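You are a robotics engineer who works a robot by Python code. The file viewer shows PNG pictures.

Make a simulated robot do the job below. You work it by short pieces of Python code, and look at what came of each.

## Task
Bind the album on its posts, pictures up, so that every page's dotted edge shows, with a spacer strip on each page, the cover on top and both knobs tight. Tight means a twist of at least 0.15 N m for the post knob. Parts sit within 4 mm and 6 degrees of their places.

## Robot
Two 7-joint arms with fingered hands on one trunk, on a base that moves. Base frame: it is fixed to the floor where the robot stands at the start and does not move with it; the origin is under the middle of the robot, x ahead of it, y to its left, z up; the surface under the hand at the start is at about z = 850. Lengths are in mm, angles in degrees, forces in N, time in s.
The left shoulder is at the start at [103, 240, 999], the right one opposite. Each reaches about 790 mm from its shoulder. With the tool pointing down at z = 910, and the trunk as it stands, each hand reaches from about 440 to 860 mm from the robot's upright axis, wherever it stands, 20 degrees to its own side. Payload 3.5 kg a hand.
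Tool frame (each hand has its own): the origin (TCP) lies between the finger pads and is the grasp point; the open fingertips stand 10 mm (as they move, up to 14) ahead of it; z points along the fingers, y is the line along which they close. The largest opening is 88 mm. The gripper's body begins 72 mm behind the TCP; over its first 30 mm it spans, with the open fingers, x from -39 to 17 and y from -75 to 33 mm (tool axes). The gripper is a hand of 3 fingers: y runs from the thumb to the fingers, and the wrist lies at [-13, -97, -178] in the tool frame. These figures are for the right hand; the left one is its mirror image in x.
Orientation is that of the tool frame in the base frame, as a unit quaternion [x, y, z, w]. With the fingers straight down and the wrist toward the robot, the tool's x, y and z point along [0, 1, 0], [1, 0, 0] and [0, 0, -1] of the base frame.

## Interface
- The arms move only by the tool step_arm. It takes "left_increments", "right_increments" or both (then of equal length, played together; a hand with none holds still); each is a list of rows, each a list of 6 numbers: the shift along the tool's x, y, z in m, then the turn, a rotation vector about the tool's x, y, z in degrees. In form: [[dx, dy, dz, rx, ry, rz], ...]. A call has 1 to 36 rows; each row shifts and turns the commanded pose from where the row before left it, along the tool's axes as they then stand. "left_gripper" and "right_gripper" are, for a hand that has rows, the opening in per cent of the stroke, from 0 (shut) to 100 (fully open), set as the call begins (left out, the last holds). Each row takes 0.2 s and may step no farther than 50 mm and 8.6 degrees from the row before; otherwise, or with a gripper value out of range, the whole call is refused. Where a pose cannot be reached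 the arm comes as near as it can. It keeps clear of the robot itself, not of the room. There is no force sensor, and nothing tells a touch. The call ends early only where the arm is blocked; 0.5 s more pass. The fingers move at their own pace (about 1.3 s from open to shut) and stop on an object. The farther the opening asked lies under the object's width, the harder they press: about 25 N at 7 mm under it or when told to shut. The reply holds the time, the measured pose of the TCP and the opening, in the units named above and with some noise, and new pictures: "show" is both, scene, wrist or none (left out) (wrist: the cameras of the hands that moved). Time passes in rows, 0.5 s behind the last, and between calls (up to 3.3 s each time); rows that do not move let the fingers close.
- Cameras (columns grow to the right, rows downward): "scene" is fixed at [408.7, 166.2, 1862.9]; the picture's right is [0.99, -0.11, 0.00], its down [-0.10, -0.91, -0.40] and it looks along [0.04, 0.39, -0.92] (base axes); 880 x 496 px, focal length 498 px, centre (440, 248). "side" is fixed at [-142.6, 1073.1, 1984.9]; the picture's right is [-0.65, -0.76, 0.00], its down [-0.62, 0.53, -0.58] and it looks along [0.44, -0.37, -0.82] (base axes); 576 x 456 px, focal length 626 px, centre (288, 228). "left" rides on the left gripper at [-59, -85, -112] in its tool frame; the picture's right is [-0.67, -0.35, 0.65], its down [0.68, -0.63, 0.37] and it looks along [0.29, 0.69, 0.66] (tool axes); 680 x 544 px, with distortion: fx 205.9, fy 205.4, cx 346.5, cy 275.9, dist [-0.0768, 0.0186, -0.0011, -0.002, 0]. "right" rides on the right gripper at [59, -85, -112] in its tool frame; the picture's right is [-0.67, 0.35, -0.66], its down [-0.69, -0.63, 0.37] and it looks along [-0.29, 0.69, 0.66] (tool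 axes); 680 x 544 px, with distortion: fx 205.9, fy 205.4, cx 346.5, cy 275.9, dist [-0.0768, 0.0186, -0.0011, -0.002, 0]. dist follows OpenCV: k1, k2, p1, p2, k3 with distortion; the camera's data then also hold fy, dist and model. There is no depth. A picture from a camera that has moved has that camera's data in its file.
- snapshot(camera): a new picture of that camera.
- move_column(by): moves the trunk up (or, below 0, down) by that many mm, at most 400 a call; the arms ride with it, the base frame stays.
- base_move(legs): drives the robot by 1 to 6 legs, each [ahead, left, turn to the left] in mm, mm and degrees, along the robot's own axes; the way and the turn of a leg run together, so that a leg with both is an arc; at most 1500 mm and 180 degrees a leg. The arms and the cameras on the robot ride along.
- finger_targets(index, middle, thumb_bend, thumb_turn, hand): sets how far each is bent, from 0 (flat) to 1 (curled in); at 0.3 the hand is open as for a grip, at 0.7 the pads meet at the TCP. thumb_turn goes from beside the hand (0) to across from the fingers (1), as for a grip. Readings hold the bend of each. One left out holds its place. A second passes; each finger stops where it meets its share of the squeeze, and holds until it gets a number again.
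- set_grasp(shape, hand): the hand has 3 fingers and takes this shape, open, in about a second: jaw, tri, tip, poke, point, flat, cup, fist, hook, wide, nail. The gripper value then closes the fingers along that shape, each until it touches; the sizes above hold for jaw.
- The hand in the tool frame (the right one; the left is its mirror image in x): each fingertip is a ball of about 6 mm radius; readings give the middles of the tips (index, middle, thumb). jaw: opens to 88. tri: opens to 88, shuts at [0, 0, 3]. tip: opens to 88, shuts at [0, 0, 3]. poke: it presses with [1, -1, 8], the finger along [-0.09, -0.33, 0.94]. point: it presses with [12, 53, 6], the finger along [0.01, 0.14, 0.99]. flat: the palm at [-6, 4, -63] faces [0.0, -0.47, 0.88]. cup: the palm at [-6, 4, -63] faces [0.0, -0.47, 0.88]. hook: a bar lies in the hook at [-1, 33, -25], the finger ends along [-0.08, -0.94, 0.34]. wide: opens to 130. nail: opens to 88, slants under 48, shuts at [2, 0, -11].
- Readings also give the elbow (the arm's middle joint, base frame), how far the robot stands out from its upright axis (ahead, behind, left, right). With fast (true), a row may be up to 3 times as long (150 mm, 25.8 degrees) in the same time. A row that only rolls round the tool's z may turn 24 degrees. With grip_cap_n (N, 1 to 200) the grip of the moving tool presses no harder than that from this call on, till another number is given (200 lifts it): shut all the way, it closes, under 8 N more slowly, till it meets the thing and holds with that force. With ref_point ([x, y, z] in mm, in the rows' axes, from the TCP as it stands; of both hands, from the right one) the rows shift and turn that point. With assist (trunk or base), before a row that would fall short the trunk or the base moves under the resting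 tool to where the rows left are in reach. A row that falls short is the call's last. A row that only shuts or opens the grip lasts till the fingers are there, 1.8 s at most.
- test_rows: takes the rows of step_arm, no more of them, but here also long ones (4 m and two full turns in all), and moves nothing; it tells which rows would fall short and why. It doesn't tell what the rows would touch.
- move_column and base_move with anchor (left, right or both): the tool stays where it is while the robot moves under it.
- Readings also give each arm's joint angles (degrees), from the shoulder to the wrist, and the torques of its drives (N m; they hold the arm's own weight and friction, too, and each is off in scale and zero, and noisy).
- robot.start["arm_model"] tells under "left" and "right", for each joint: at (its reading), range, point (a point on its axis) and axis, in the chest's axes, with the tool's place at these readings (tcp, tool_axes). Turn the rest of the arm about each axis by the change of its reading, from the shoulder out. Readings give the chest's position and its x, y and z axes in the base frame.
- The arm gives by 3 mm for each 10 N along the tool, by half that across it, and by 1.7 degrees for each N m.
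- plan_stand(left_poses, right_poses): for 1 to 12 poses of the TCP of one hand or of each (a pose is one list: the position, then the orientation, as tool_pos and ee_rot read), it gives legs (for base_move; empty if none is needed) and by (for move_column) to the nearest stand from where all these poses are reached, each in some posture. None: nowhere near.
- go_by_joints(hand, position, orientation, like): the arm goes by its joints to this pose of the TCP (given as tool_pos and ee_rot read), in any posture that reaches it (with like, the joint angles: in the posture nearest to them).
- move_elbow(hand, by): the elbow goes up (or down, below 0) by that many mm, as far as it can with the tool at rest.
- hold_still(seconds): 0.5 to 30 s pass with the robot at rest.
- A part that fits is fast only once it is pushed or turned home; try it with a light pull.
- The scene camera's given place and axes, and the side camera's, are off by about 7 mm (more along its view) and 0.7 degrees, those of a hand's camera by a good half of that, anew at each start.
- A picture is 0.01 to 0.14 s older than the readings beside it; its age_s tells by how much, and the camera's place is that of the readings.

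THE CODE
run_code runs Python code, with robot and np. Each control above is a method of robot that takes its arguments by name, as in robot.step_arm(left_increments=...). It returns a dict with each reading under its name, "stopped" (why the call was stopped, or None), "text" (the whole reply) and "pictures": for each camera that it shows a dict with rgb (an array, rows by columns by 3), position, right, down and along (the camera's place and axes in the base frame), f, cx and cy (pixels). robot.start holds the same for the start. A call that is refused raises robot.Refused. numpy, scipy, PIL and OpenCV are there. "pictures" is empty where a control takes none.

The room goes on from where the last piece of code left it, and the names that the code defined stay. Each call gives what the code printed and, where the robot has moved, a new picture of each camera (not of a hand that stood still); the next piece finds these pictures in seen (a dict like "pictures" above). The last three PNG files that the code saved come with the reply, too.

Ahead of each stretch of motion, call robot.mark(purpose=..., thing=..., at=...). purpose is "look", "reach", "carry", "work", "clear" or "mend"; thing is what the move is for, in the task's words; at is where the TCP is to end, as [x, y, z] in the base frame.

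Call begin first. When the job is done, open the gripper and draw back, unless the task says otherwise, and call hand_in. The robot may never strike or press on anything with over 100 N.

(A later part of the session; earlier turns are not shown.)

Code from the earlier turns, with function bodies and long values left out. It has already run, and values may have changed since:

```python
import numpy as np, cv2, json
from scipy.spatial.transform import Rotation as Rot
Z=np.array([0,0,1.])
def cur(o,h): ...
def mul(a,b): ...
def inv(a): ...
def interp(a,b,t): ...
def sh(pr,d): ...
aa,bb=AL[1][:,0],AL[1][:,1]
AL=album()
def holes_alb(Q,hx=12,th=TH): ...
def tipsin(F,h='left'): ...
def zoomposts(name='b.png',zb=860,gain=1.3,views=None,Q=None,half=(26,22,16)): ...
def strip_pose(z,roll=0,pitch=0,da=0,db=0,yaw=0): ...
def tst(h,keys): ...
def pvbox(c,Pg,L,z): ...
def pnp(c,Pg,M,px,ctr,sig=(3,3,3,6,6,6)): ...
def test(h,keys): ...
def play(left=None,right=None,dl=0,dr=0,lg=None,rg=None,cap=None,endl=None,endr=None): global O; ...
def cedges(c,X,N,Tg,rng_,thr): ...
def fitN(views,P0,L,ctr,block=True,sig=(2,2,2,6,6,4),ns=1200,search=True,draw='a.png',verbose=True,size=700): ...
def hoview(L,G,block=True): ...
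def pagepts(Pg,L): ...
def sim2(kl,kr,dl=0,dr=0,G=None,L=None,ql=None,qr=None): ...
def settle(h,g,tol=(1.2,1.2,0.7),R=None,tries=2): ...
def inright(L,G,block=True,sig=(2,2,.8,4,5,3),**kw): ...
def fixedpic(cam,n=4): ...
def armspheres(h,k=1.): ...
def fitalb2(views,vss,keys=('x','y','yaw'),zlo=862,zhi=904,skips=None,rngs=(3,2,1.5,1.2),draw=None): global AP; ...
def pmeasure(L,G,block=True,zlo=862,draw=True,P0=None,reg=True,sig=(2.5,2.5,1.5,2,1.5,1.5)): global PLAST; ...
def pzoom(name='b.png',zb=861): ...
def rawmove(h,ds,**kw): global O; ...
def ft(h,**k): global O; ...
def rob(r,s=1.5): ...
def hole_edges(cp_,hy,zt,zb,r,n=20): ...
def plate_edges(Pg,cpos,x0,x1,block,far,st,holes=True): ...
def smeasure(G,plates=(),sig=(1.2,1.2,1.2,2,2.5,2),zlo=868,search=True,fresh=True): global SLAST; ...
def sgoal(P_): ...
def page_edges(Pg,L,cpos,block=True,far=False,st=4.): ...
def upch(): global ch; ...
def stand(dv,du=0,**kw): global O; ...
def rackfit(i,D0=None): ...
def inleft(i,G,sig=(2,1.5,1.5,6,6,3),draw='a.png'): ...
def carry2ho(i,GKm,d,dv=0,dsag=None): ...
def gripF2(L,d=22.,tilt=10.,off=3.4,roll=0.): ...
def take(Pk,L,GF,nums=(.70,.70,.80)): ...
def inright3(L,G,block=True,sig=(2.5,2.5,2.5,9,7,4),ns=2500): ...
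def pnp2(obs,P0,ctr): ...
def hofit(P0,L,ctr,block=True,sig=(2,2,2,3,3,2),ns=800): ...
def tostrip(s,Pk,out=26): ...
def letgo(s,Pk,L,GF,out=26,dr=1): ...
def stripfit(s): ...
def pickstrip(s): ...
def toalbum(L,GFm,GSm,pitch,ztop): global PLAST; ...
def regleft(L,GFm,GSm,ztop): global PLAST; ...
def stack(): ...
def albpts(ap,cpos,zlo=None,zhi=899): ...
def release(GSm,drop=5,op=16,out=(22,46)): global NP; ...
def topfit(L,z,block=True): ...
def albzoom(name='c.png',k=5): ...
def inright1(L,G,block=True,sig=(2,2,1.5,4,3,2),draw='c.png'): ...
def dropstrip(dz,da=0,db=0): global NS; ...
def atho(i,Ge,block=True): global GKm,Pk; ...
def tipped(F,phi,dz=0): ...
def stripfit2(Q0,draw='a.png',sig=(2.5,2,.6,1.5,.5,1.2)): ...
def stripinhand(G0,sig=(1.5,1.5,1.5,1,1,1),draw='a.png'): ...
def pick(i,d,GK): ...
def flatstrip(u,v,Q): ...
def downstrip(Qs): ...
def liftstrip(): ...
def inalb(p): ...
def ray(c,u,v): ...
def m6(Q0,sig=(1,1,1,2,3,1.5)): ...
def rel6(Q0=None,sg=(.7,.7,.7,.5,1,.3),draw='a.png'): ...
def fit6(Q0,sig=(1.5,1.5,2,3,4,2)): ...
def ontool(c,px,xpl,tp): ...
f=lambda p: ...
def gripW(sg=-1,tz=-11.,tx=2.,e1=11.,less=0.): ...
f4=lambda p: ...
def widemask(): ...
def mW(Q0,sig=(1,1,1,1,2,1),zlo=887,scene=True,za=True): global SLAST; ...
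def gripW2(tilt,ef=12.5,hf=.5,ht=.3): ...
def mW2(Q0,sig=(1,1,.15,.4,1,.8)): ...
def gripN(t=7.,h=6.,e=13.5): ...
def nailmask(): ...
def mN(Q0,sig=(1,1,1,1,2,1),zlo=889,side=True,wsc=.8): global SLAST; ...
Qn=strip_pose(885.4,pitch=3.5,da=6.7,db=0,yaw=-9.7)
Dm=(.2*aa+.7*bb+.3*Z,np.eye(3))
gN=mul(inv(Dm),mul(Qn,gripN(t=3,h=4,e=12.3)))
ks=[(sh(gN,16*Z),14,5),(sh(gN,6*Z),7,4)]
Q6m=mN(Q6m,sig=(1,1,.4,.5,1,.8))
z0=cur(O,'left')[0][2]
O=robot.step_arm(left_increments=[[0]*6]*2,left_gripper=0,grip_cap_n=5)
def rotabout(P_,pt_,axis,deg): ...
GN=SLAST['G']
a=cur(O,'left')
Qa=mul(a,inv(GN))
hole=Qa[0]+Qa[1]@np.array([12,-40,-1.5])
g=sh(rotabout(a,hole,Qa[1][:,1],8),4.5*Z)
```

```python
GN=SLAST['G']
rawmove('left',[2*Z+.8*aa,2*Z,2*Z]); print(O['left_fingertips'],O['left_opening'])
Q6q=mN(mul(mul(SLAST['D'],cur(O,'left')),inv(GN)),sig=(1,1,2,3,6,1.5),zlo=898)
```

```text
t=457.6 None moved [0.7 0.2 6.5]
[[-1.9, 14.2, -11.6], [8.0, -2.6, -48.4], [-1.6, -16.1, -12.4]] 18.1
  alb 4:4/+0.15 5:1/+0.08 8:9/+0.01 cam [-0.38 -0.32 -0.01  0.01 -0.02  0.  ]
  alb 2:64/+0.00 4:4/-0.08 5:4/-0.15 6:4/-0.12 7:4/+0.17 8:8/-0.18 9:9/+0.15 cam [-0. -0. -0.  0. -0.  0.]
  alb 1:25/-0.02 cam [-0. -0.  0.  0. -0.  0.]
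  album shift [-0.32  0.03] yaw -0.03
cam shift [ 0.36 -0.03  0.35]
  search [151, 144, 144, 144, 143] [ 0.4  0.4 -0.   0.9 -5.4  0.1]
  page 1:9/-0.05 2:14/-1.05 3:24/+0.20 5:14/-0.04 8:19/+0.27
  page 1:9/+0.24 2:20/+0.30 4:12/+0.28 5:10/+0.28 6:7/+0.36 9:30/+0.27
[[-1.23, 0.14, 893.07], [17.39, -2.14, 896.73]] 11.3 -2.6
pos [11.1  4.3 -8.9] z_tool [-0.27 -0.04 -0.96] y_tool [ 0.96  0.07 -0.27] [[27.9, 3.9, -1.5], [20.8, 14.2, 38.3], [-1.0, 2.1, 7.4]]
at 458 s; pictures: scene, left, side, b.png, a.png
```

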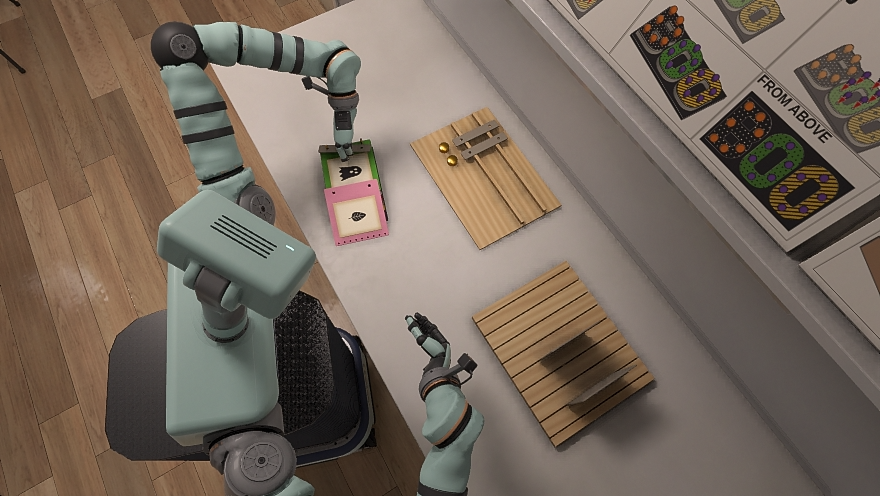

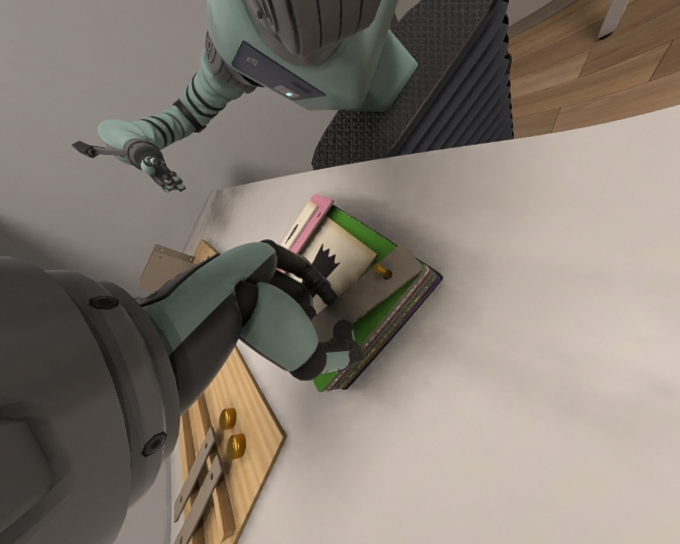

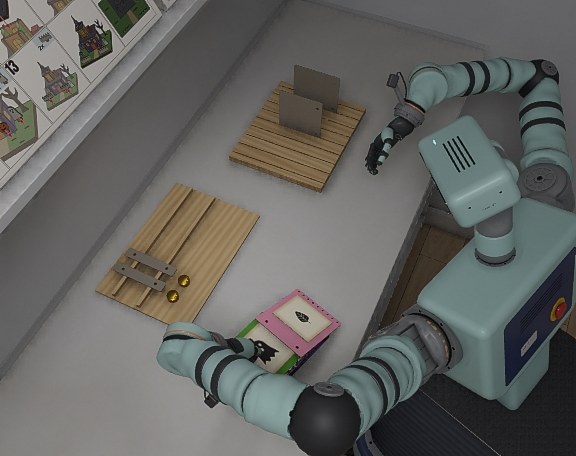

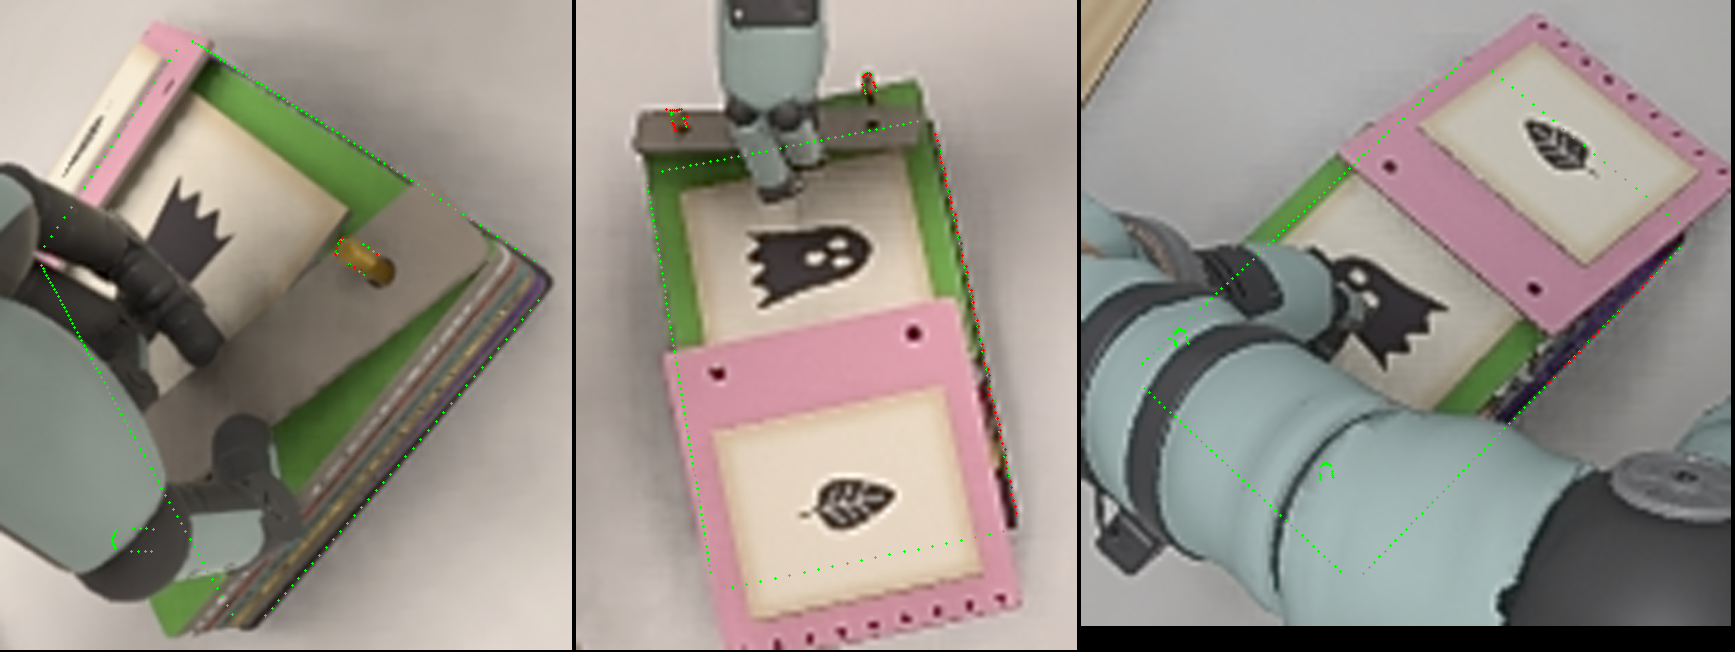

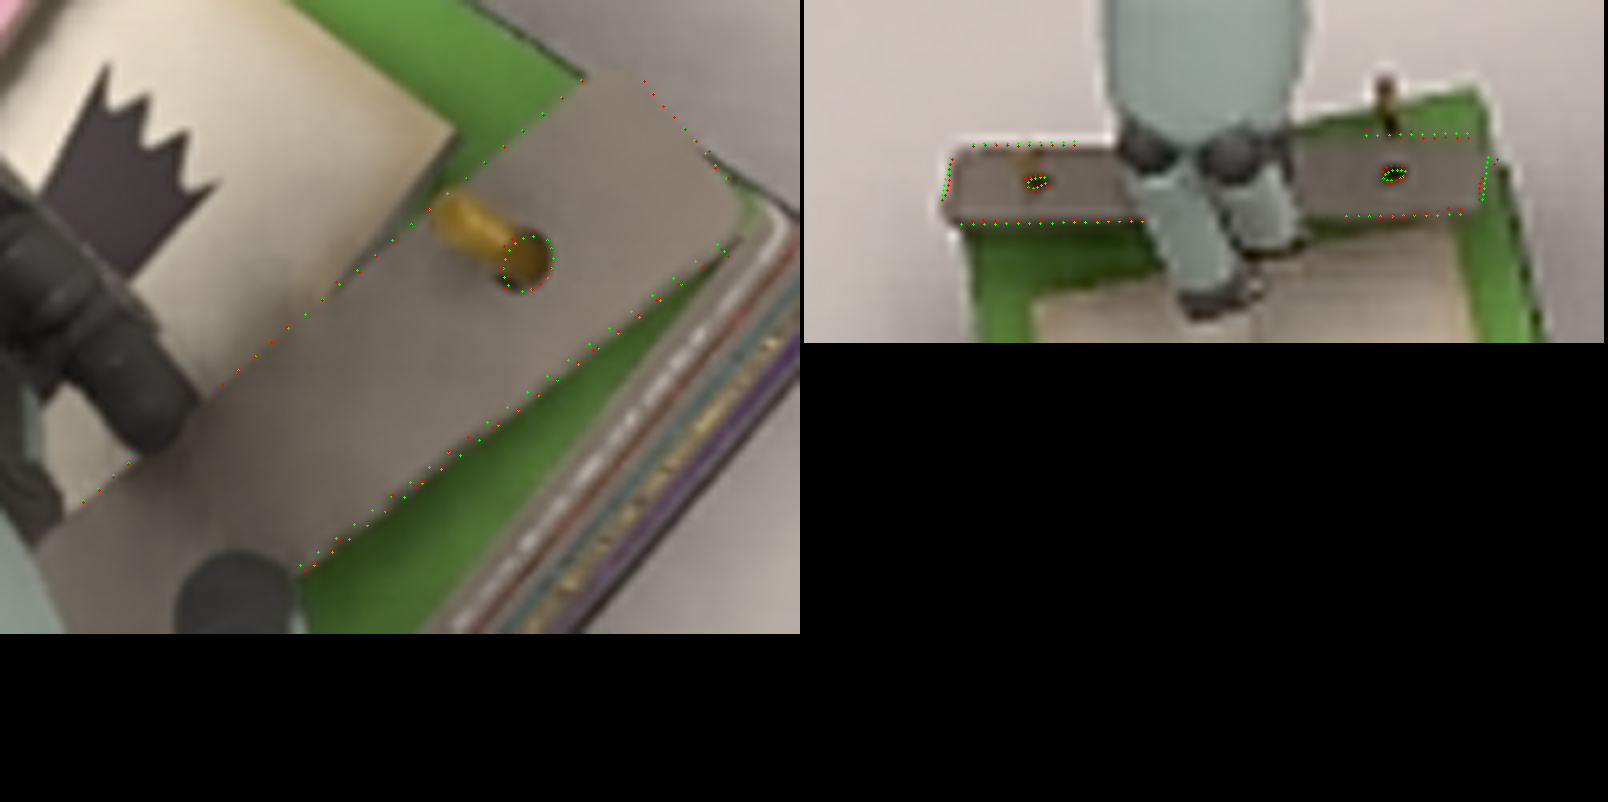

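```python
def near_pose(zn,roll,pitch,yaw,da=0,db=0):
    Q=strip_pose(900,roll,pitch,yaw=yaw); hm=Q[0]+Q[1]@np.array([12,-40,-1.5]); return sh(Q,AL[0]-40*bb+da*aa+db*bb+(zn+1.5)*Z-hm)
Qc=SLAST['Q']; yaw0=np.degrees(np.arctan2(-(Qc[1][:,1]@aa),Qc[1][:,1]@bb)); print(yaw0,holes_alb(near_pose(893,-2.6,11.3,yaw0)))
k1=sgoal(near_pose(897,-3.8,6,yaw0,da=-.5)); k2=sgoal(near_pose(903,-5.7,2.5,yaw0,da=-.5))
if test('left',[k1,k2,sgoal(near_pose(903,-5.7,2,0)),sgoal(strip_pose(886))]): play(left=[(k1,3,3),(k2,3,3)])
print(O['left_fingertips'],O['left_opening']); GN=SLAST['G']
Q6q=mN(mul(mul(SLAST['D'],cur(O,'left')),inv(GN)),sig=(1,1,1.5,3,4,1.5),zlo=886)
```

```text
-13.47647353473541 (array([[  0.3 ,  -0.  , 893.03],
       [ 18.93,  -2.29, 896.66]]), np.float64(11.288214474274923), np.float64(-2.5999999999999996))
left every row is in reach
t=459.2 left rows 6/6 err [-1.4  0.7 -2.2] [ 0.3  0.3 -0.1] open 18.1 q [58, 142, -55, 123, -51, 79, 51]
[[-1.9, 14.2, -11.6], [8.0, -2.6, -48.4], [-1.6, -16.1, -12.4]] 18.1
  alb 1:37/-0.02 5:1/-0.04 8:9/-0.01 cam [-1.09 -0.11  0.14 -0.03 -0.06 -0.  ]
  alb 2:64/-0.00 4:1/+0.40 8:9/+0.11 9:4/-0.06 cam [-0.01 -0.01 -0.    0.   -0.    0.  ]
  alb 1:27/-0.03 cam [-0. -0.  0.  0. -0.  0.]
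  album shift [ 1.27 -0.16] yaw 0.07
cam shift [0.78 0.53 0.57]
  search [138, 138, 138, 138, 138] [-0.1  0.   2.6 -1.5 -0.   0.1]
  page 1:8/+0.08 2:21/-0.03 3:26/+0.13 5:12/+0.14 7:7/-0.13 8:17/+0.93
  page 1:9/+0.72 2:20/+0.07 4:14/+0.25 5:14/-0.19 6:9/+0.09 9:22/+0.01
[[-1.35, -1.67, 901.98], [17.16, -4.39, 911.21]] 7.2 -6.6
pos [ 10.    5.2 -10.4] z_tool [-0.35 -0.05 -0.94] y_tool [ 0.93  0.07 -0.35] [[27.5, 4.8, -4.5], [23.9, 15.5, 35.6], [-0.6, 3.2, 6.9]]
at 459 s; pictures: scene, left, side, b.png, a.png
```

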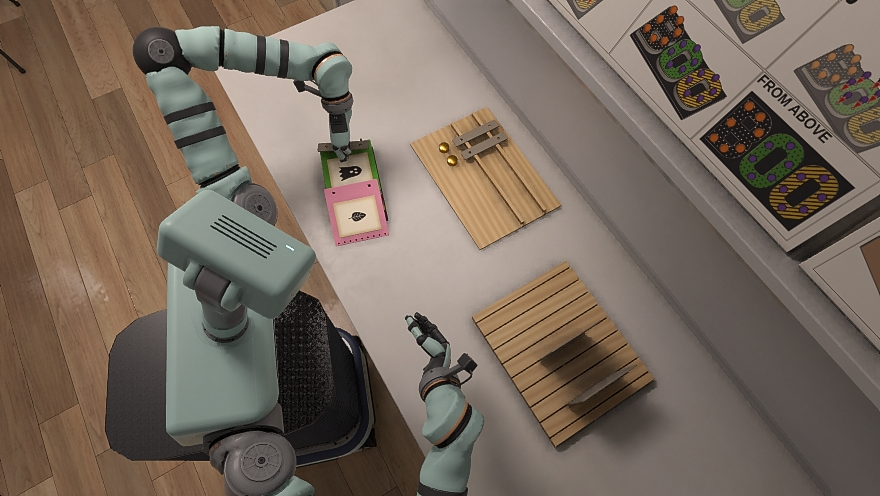

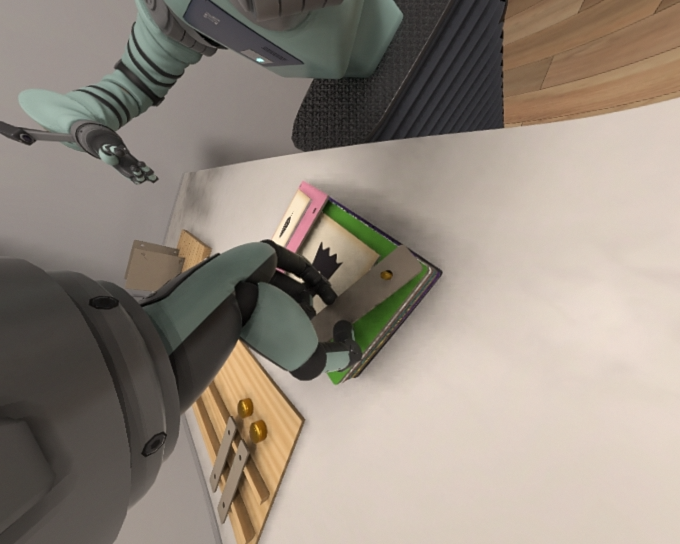

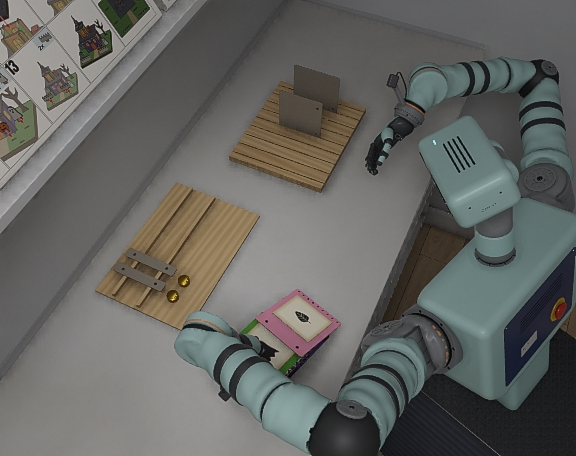

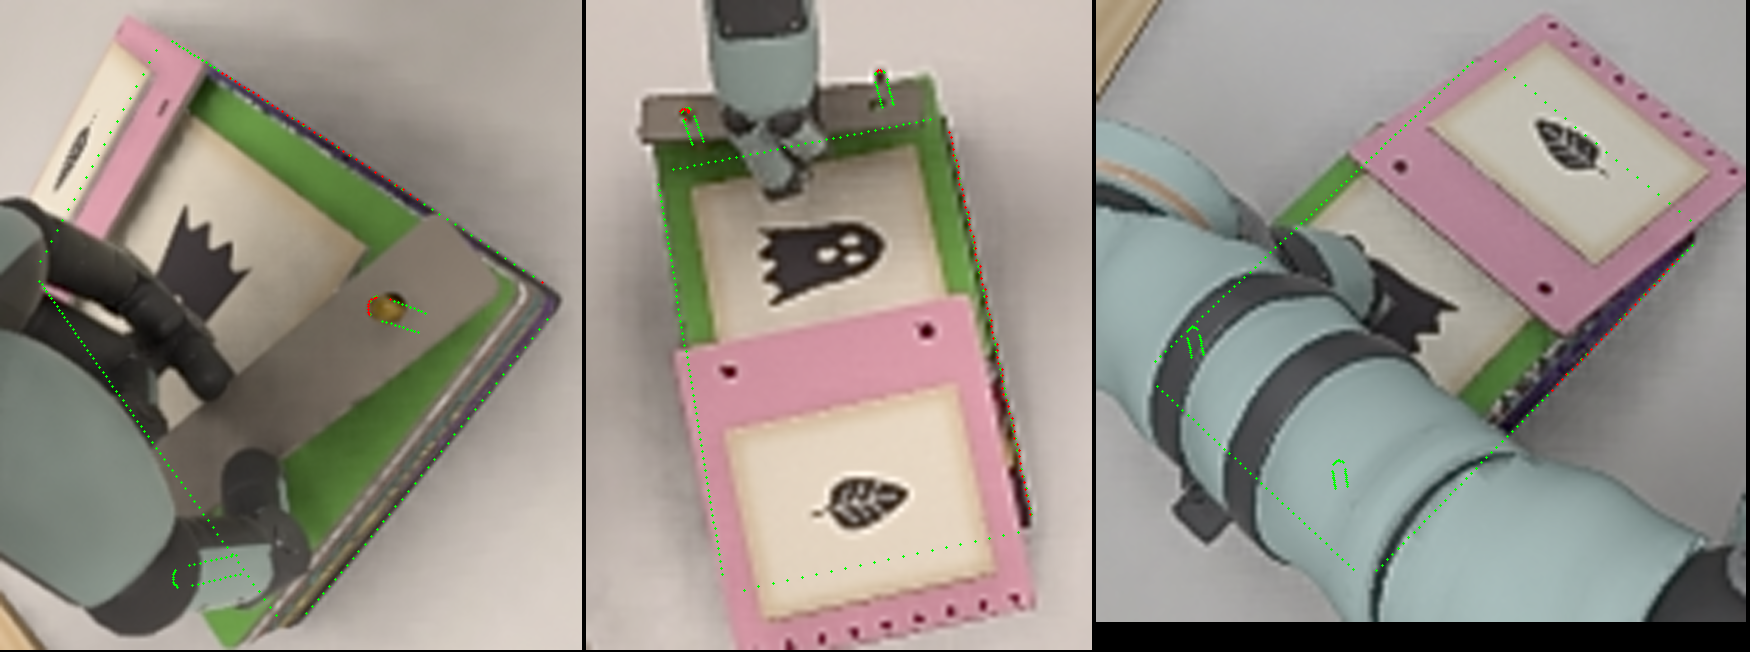

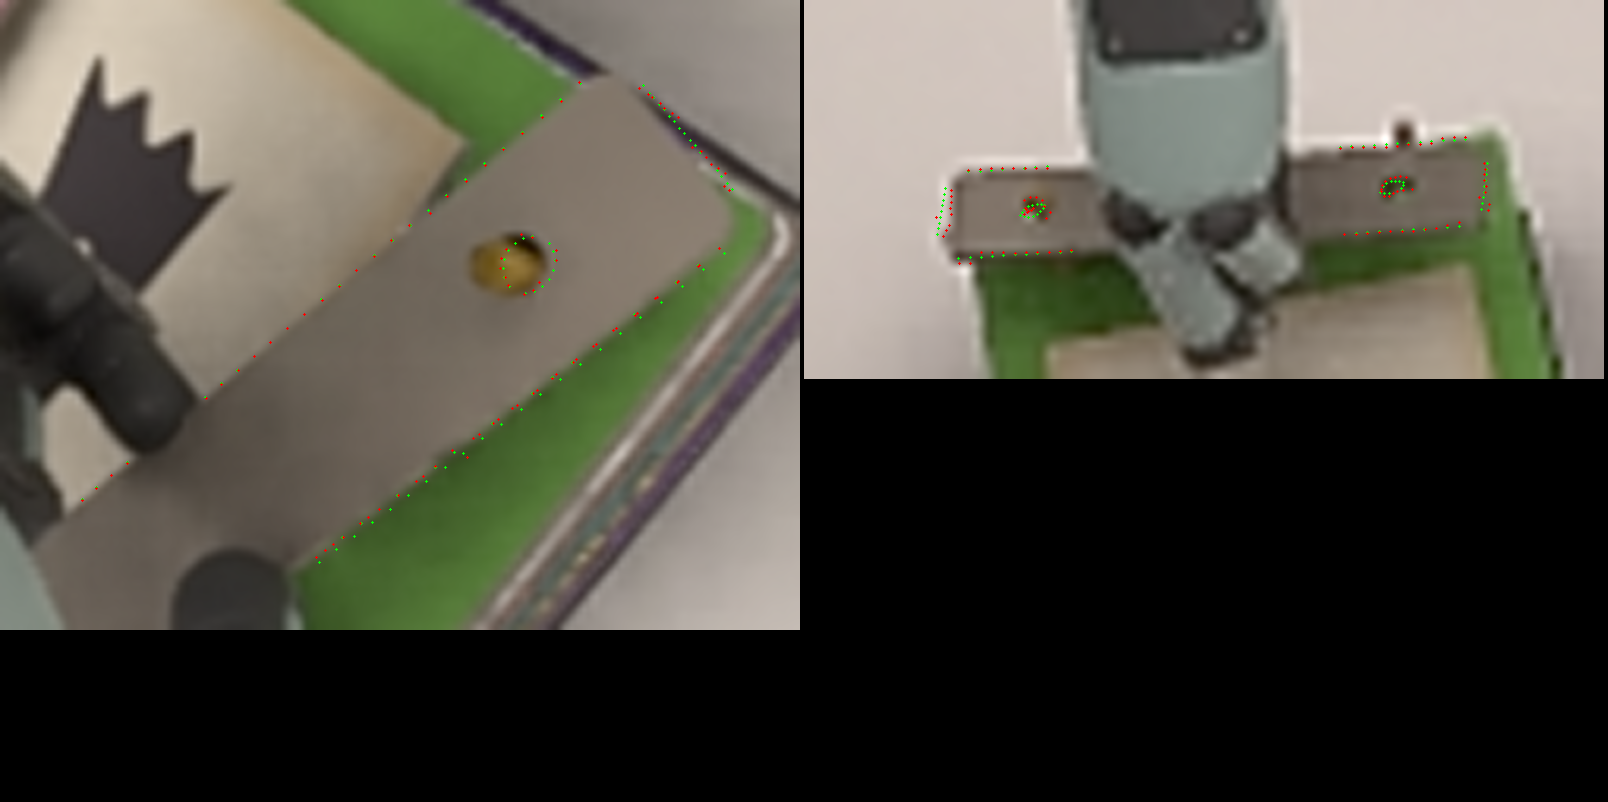

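```python
AL[0][:]=AL[0]-1.1*aa if False else AL[0]
a=cur(O,'left'); Qa=mul(a,inv(SLAST['G'])); hole=Qa[0]+Qa[1]@np.array([12,-40,-1.5]); yaw0=np.degrees(np.arctan2(-(Qa[1][:,1]@aa),Qa[1][:,1]@bb)); print(yaw0)
off=2.2*Z+.7*bb+.2*aa
ks=[(sh(rotabout(a,hole,Z,-yaw0*f),off),4,3.5) for f in(.08,.4,.7,1)]
if test('left',ks): play(left=ks)
print(O['left_fingertips'],O['left_opening']); GN=interp(GN,SLAST['G'],.5)
Q6q=mN(mul(mul(SLAST['D'],cur(O,'left')),inv(GN)),sig=(1,1,1.5,2,3,1.5),zlo=886)
```

```text
-13.503979920866454
left every row is in reach
t=460.7 left rows 6/6 err [ 2.2 -0.8  0.7] [-0.  -0.1  0.6] open 18.1 q [61, 143, -58, 123, -50, 75, 63]
[[-1.9, 14.2, -11.6], [8.0, -2.6, -48.4], [-1.6, -16.1, -12.4]] 18.1
  alb 1:52/-0.03 8:9/-0.10 cam [-0.18 -0.66  0.43  0.   -0.09  0.1 ]
  alb 2:64/+0.04 6:4/-0.09 7:4/-0.43 8:9/+0.15 cam [-0.02 -0.01 -0.01  0.   -0.   -0.  ]
  alb 1:29/-0.04 cam [-0.01 -0.01  0.    0.   -0.    0.  ]
  album shift [0.03 0.17] yaw -0.05
cam shift [ 0.78 -0.15 -0.12]
  search [156, 155, 155, 153, 153] [ 0.8 -1.2 -0.5 -1.9 -1.2  0.5]
  page 1:9/+0.11 2:23/-0.25 3:22/+0.21 5:16/-0.18 7:9/+0.14 8:22/+0.49
  page 1:9/+0.22 2:20/+0.02 4:4/+0.16 5:14/+0.30 6:9/+0.12 9:26/-0.05
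[[-0.72, 0.65, 904.83], [-0.35, 0.34, 911.81]] 9.5 -5.0
pos [ 9.3  5.2 -9.5] z_tool [-0.39 -0.03 -0.92] y_tool [ 0.92  0.07 -0.39] [[26.9, 4.6, -4.3], [25.0, 14.4, 36.1], [-0.6, 2.9, 8.2]]
at 461 s; pictures: scene, left, side, b.png, a.png
```

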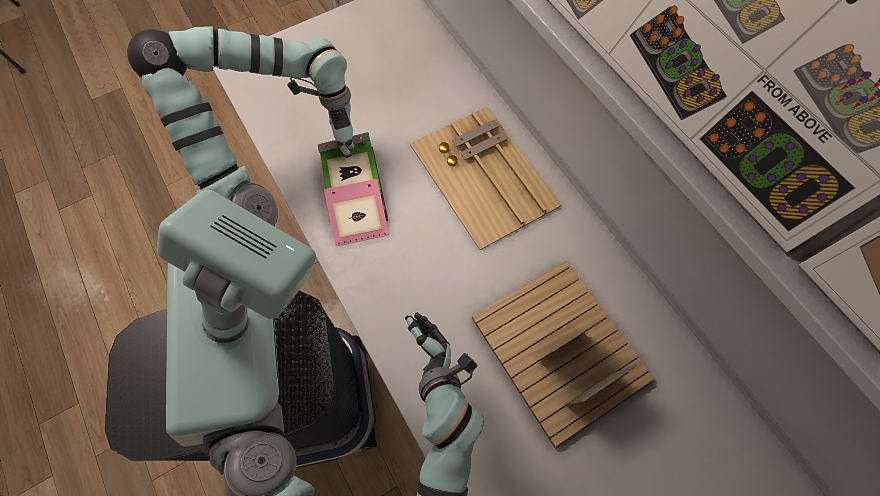

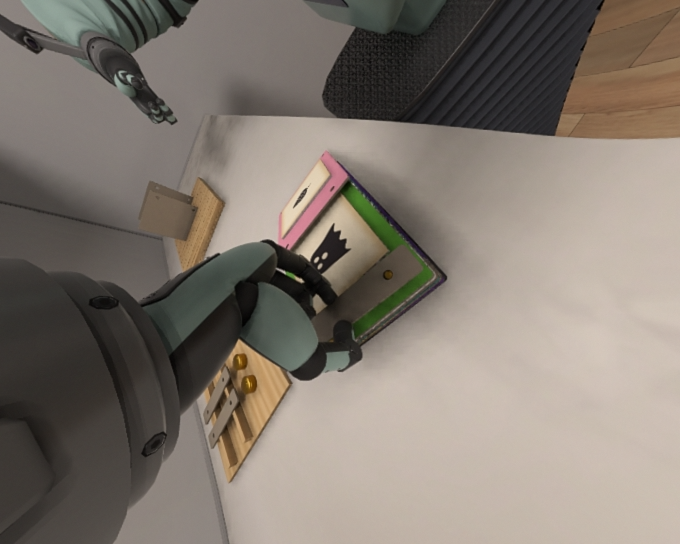

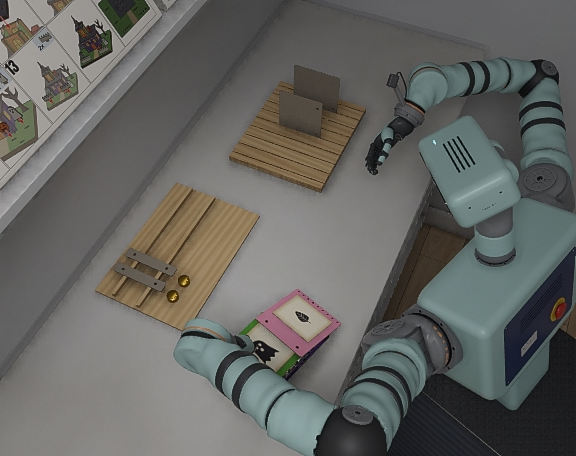

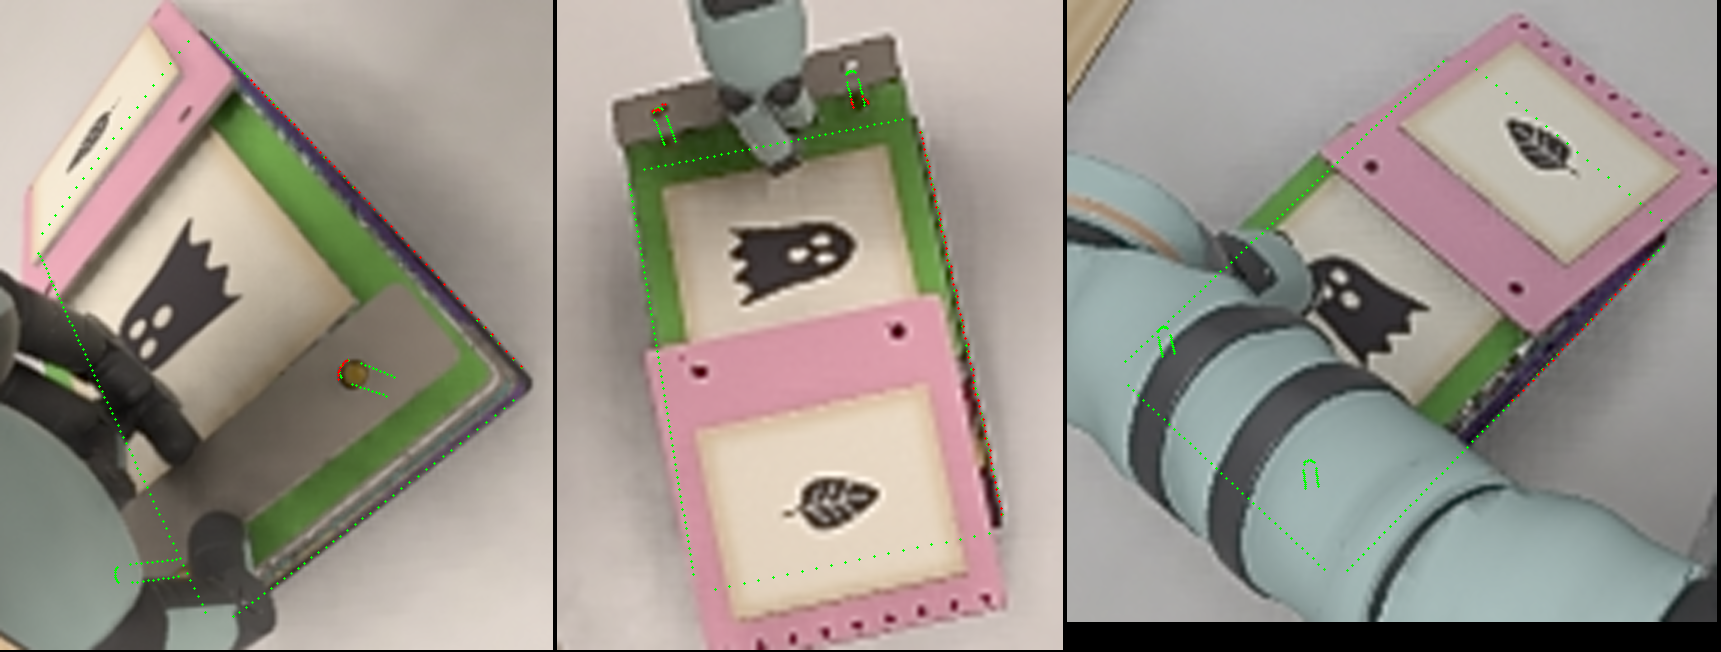

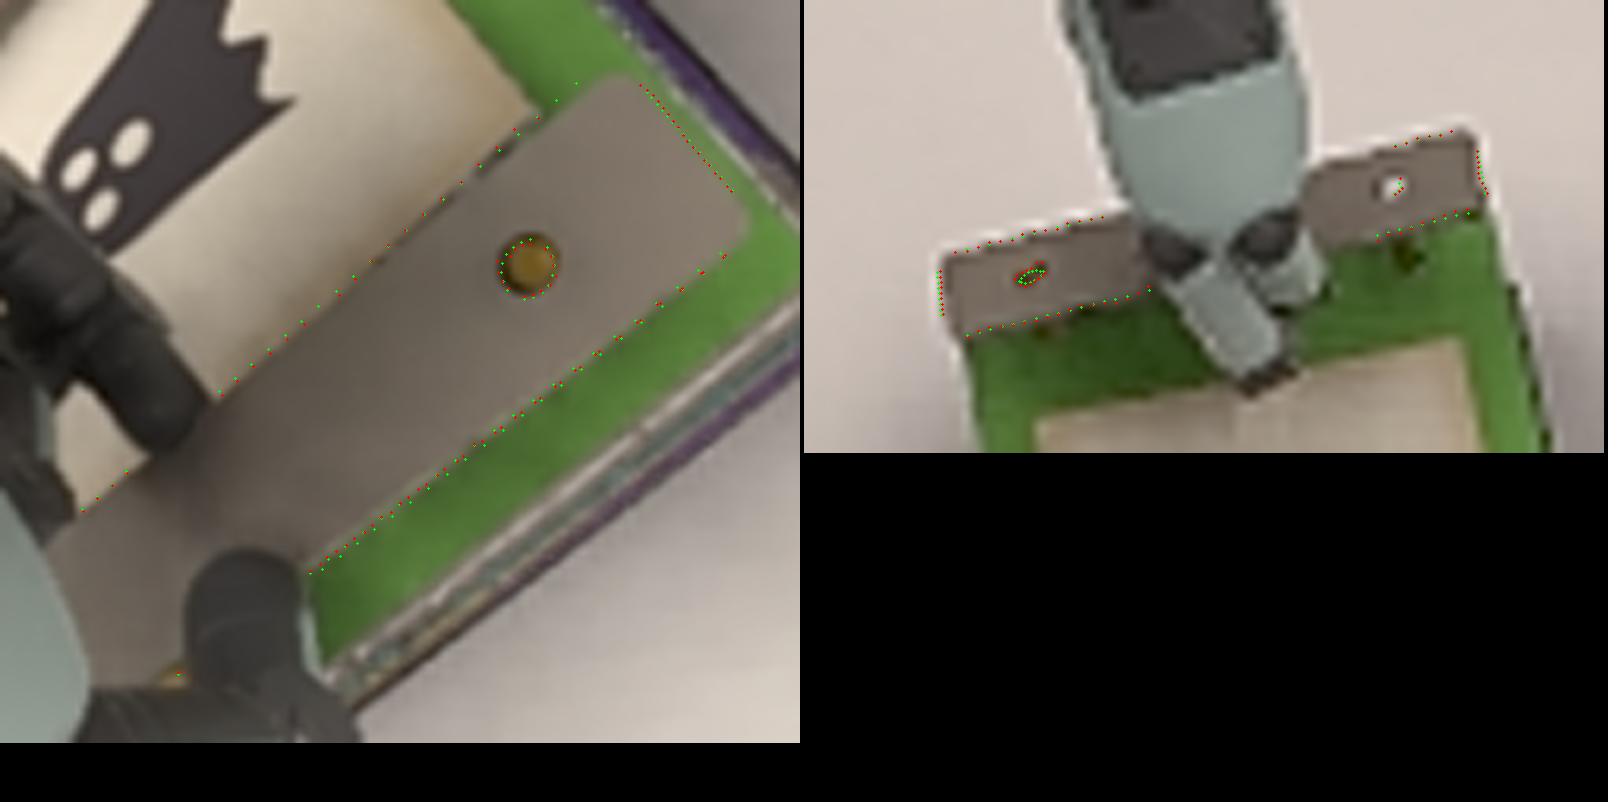

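```python
a=cur(O,'left'); Qa=mul(a,inv(SLAST['G'])); hole=Qa[0]+Qa[1]@np.array([12,-40,-1.5]); GN=SLAST['G']
ks=[(sh(rotabout(a,hole,aa,-4.5*f),-dz*Z-.15*aa),2,1.6) for f,dz in((.5,1.2),(1,3.5))]
print(holes_alb(mul(mul(SLAST['D'],ks[-1][0]),inv(GN))))
if test('left',ks): play(left=ks)
print(O['left_fingertips'],O['left_opening'])
Q6q=mN(mul(mul(SLAST['D'],cur(O,'left')),inv(GN)),sig=(1,1,1.5,2,3,1.5),zlo=886)
zoomposts('c.png',886,1.2,SLAST['views'],SLAST['Q'])
```

```text
(array([[ -0.87,   0.54, 901.33],
       [ -0.49,   0.53, 902.03]]), np.float64(9.548300638630579), np.float64(-0.5042936308644225))
left every row is in reach
t=462.4 left rows 5/5 err [-1.   1.   1.3] [-0.1  0.  -0.5] open 18.1 q [58, 140, -56, 121, -52, 78, 65]
[[-1.9, 14.2, -11.6], [8.0, -2.6, -48.4], [-1.6, -16.1, -12.4]] 18.1
  alb 1:33/+0.01 cam [-0.02  0.01  0.   -0.01 -0.   -0.01]
  alb 2:64/-0.03 6:1/+0.22 7:1/+0.42 8:9/+0.39 9:9/-0.13 cam [-0.01  0.    0.   -0.   -0.    0.  ]
  alb 1:30/-0.02 cam [-0.01 -0.01  0.    0.   -0.    0.  ]
  album shift [ 0.9 -0.3] yaw 0.13
cam shift [-0.    0.02  0.  ]
  search [145, 145, 145, 145, 145] [-0.7  0.2  0.7  1.3 -1.8 -0.9]
  page 1:9/-0.42 2:22/-0.42 3:12/-0.33 5:16/+0.07 8:21/-0.14
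  page 1:9/+0.32 2:21/-0.30 5:11/+0.56 6:9/-0.27 9:21/-0.51
[[-2.51, -0.11, 899.83], [-2.34, -0.19, 903.49]] 15.8 -2.6
pos [ 8.2  4.8 -7.9] z_tool [-0.48 -0.06 -0.87] y_tool [ 0.87  0.06 -0.49] [[26.3, 4.5, -4.7], [28.6, 15.7, 35.4], [0.3, 3.0, 10.8]]
at 462 s; pictures: scene, left, side, b.png, a.png, c.png
```

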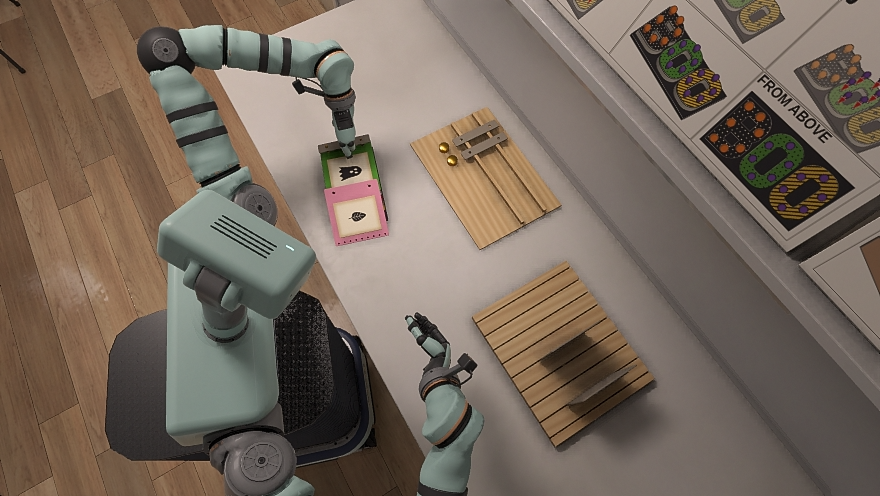

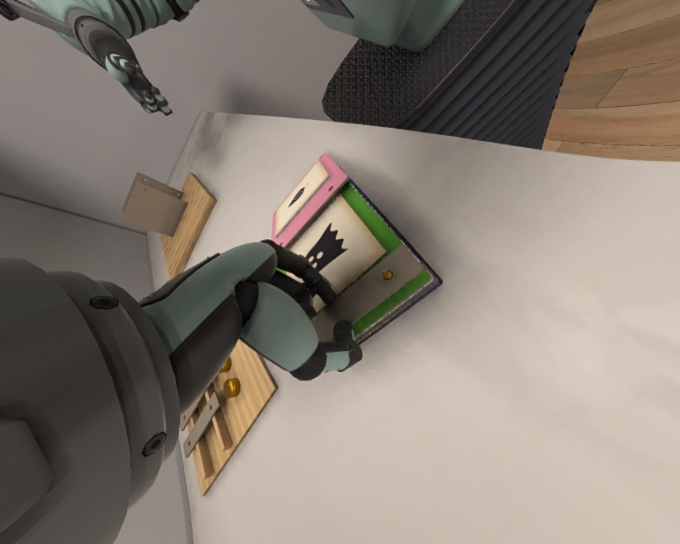

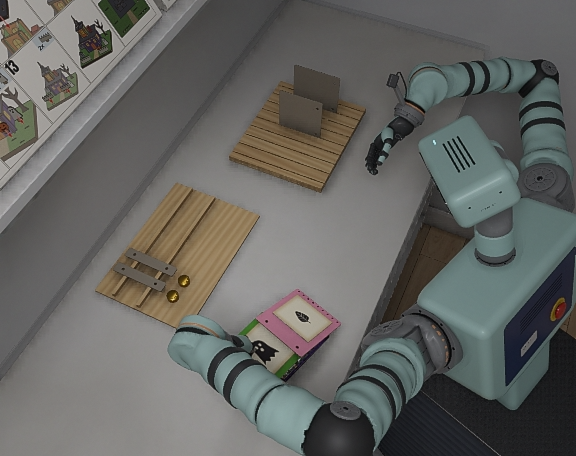

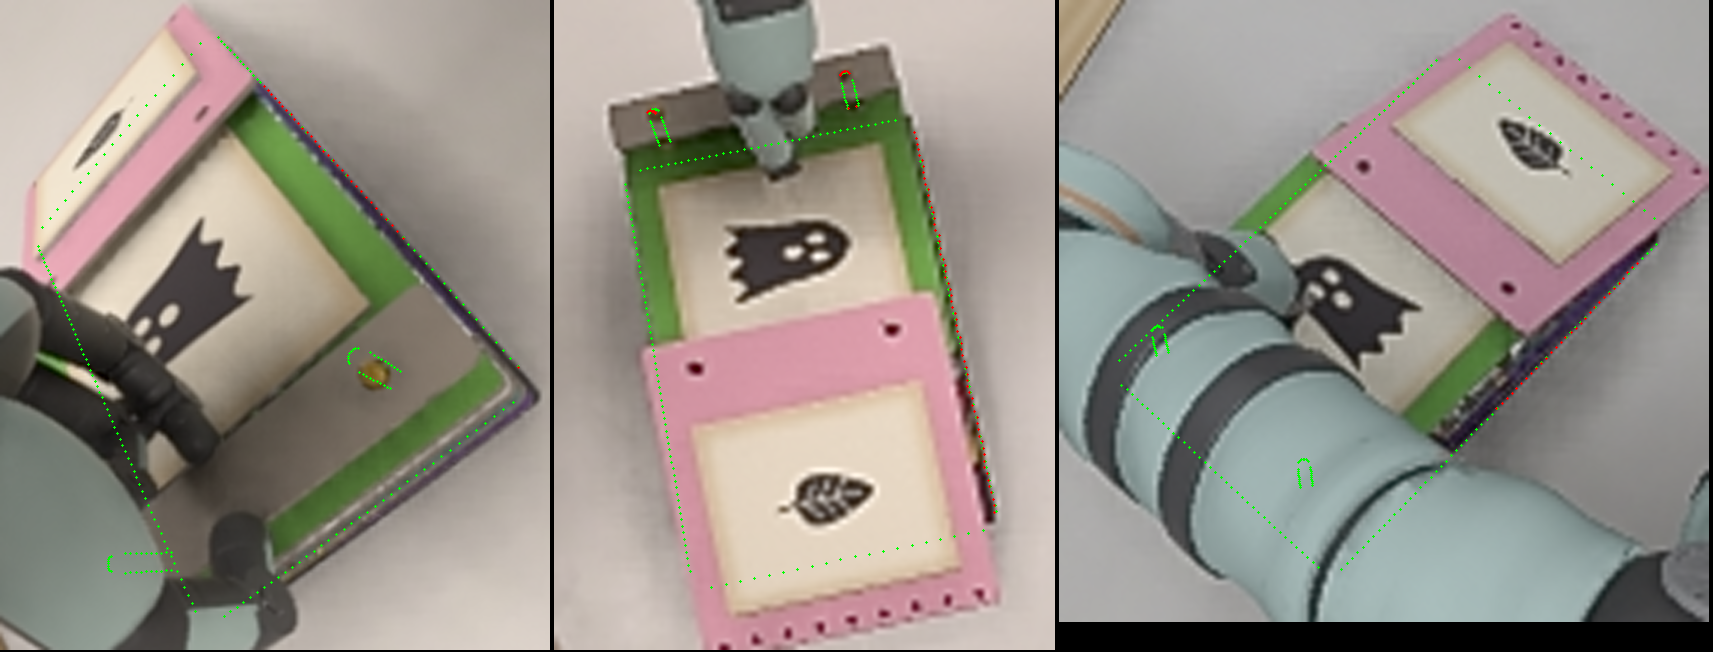

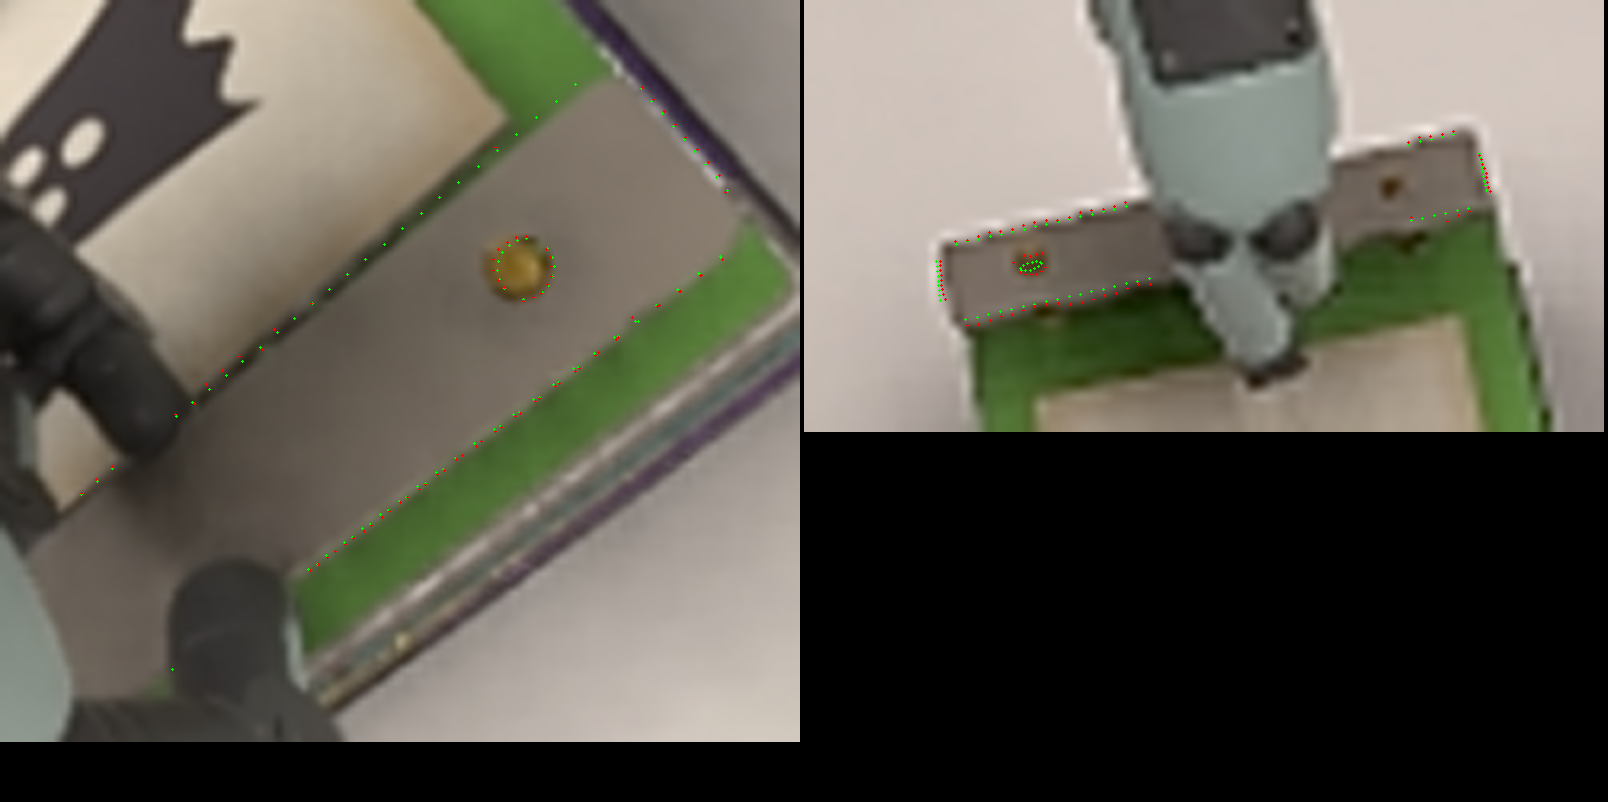

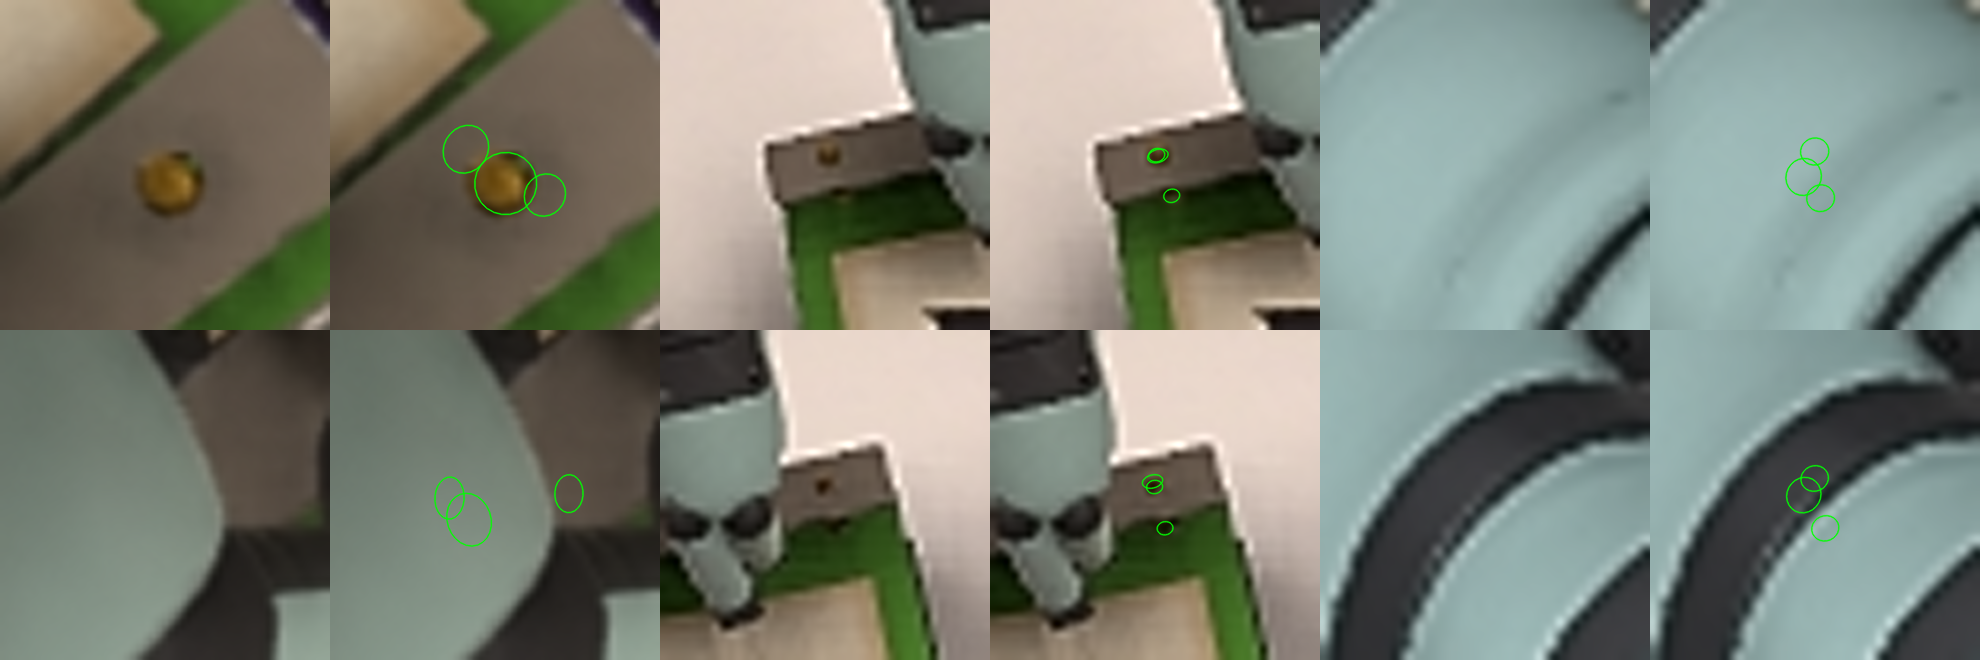

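```python
AL[0][:]=AL[0]-2.1*aa+.25*bb
a=cur(O,'left'); Qa=mul(a,inv(GN)); ctr_=Qa[0]+Qa[1]@np.array([12,0,-1.5])
ks=[(sh(rotabout(a,ctr_,bb,5*f),-dz*Z+.4*aa+.4*bb),2.5,2.5) for f,dz in((.4,2.5),(1,7))]
print(holes_alb(mul(ks[-1][0],inv(GN))))
if test('left',ks): play(left=ks)
print(O['left_fingertips'],O['left_opening'])
Q6q=mN(mul(cur(O,'left'),inv(GN)),sig=(1,1,1.5,2,3,1.5),zlo=901)
zoomposts('c.png',886,1.2,SLAST['views'],SLAST['Q'])
```

```text
(array([[ -0.67,  -0.27, 895.49],
       [ -0.83,  -0.27, 896.29]]), np.float64(4.657330975052053), np.float64(-0.5717781722586345))
left every row is in reach
t=463.4 left rows 4/4 err [ 1.5  0.1 -2. ] [ 0.1 -0.   0.6] open 18.1 q [55, 140, -53, 123, -55, 75, 70]
[[-1.9, 14.2, -11.6], [8.0, -2.6, -48.4], [-1.6, -16.1, -12.4]] 18.1
  alb 1:36/+0.02 4:3/-0.00 5:3/-0.23 8:9/-0.00 cam [-0.13  1.41 -0.04  0.    0.02  0.06]
  alb 2:64/-0.00 4:3/+0.08 5:3/-0.16 6:3/-0.15 7:3/-0.13 8:9/+0.05 9:9/-0.21 cam [-0.03  0.03  0.   -0.   -0.   -0.  ]
  alb 1:26/-0.07 cam [-0.02 -0.01  0.    0.   -0.    0.  ]
  album shift [-0.54 -0.13] yaw -0.02
cam shift [-1.02  0.98 -0.11]
  search [142, 142, 142, 142, 142] [ 1.1 -1.2  0.   1.2  0.4  0.6]
  page 1:8/+0.06 2:25/+0.02 3:24/+0.27 5:10/+0.10 8:22/+0.84
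  page 1:9/+0.61 2:20/-0.03 5:12/+0.43 6:9/-0.41 9:21/+0.02
[[0.33, -0.14, 892.59], [0.47, -0.2, 895.52]] 4.9 -2.1
pos [ 7.   7.4 -9.8] z_tool [-0.39 -0.05 -0.92] y_tool [ 0.92  0.05 -0.4 ] [[24.7, 6.9, -4.7], [23.0, 17.9, 35.5], [-2.8, 5.7, 8.0]]
at 464 s; pictures: scene, left, side, b.png, a.png, c.png
```

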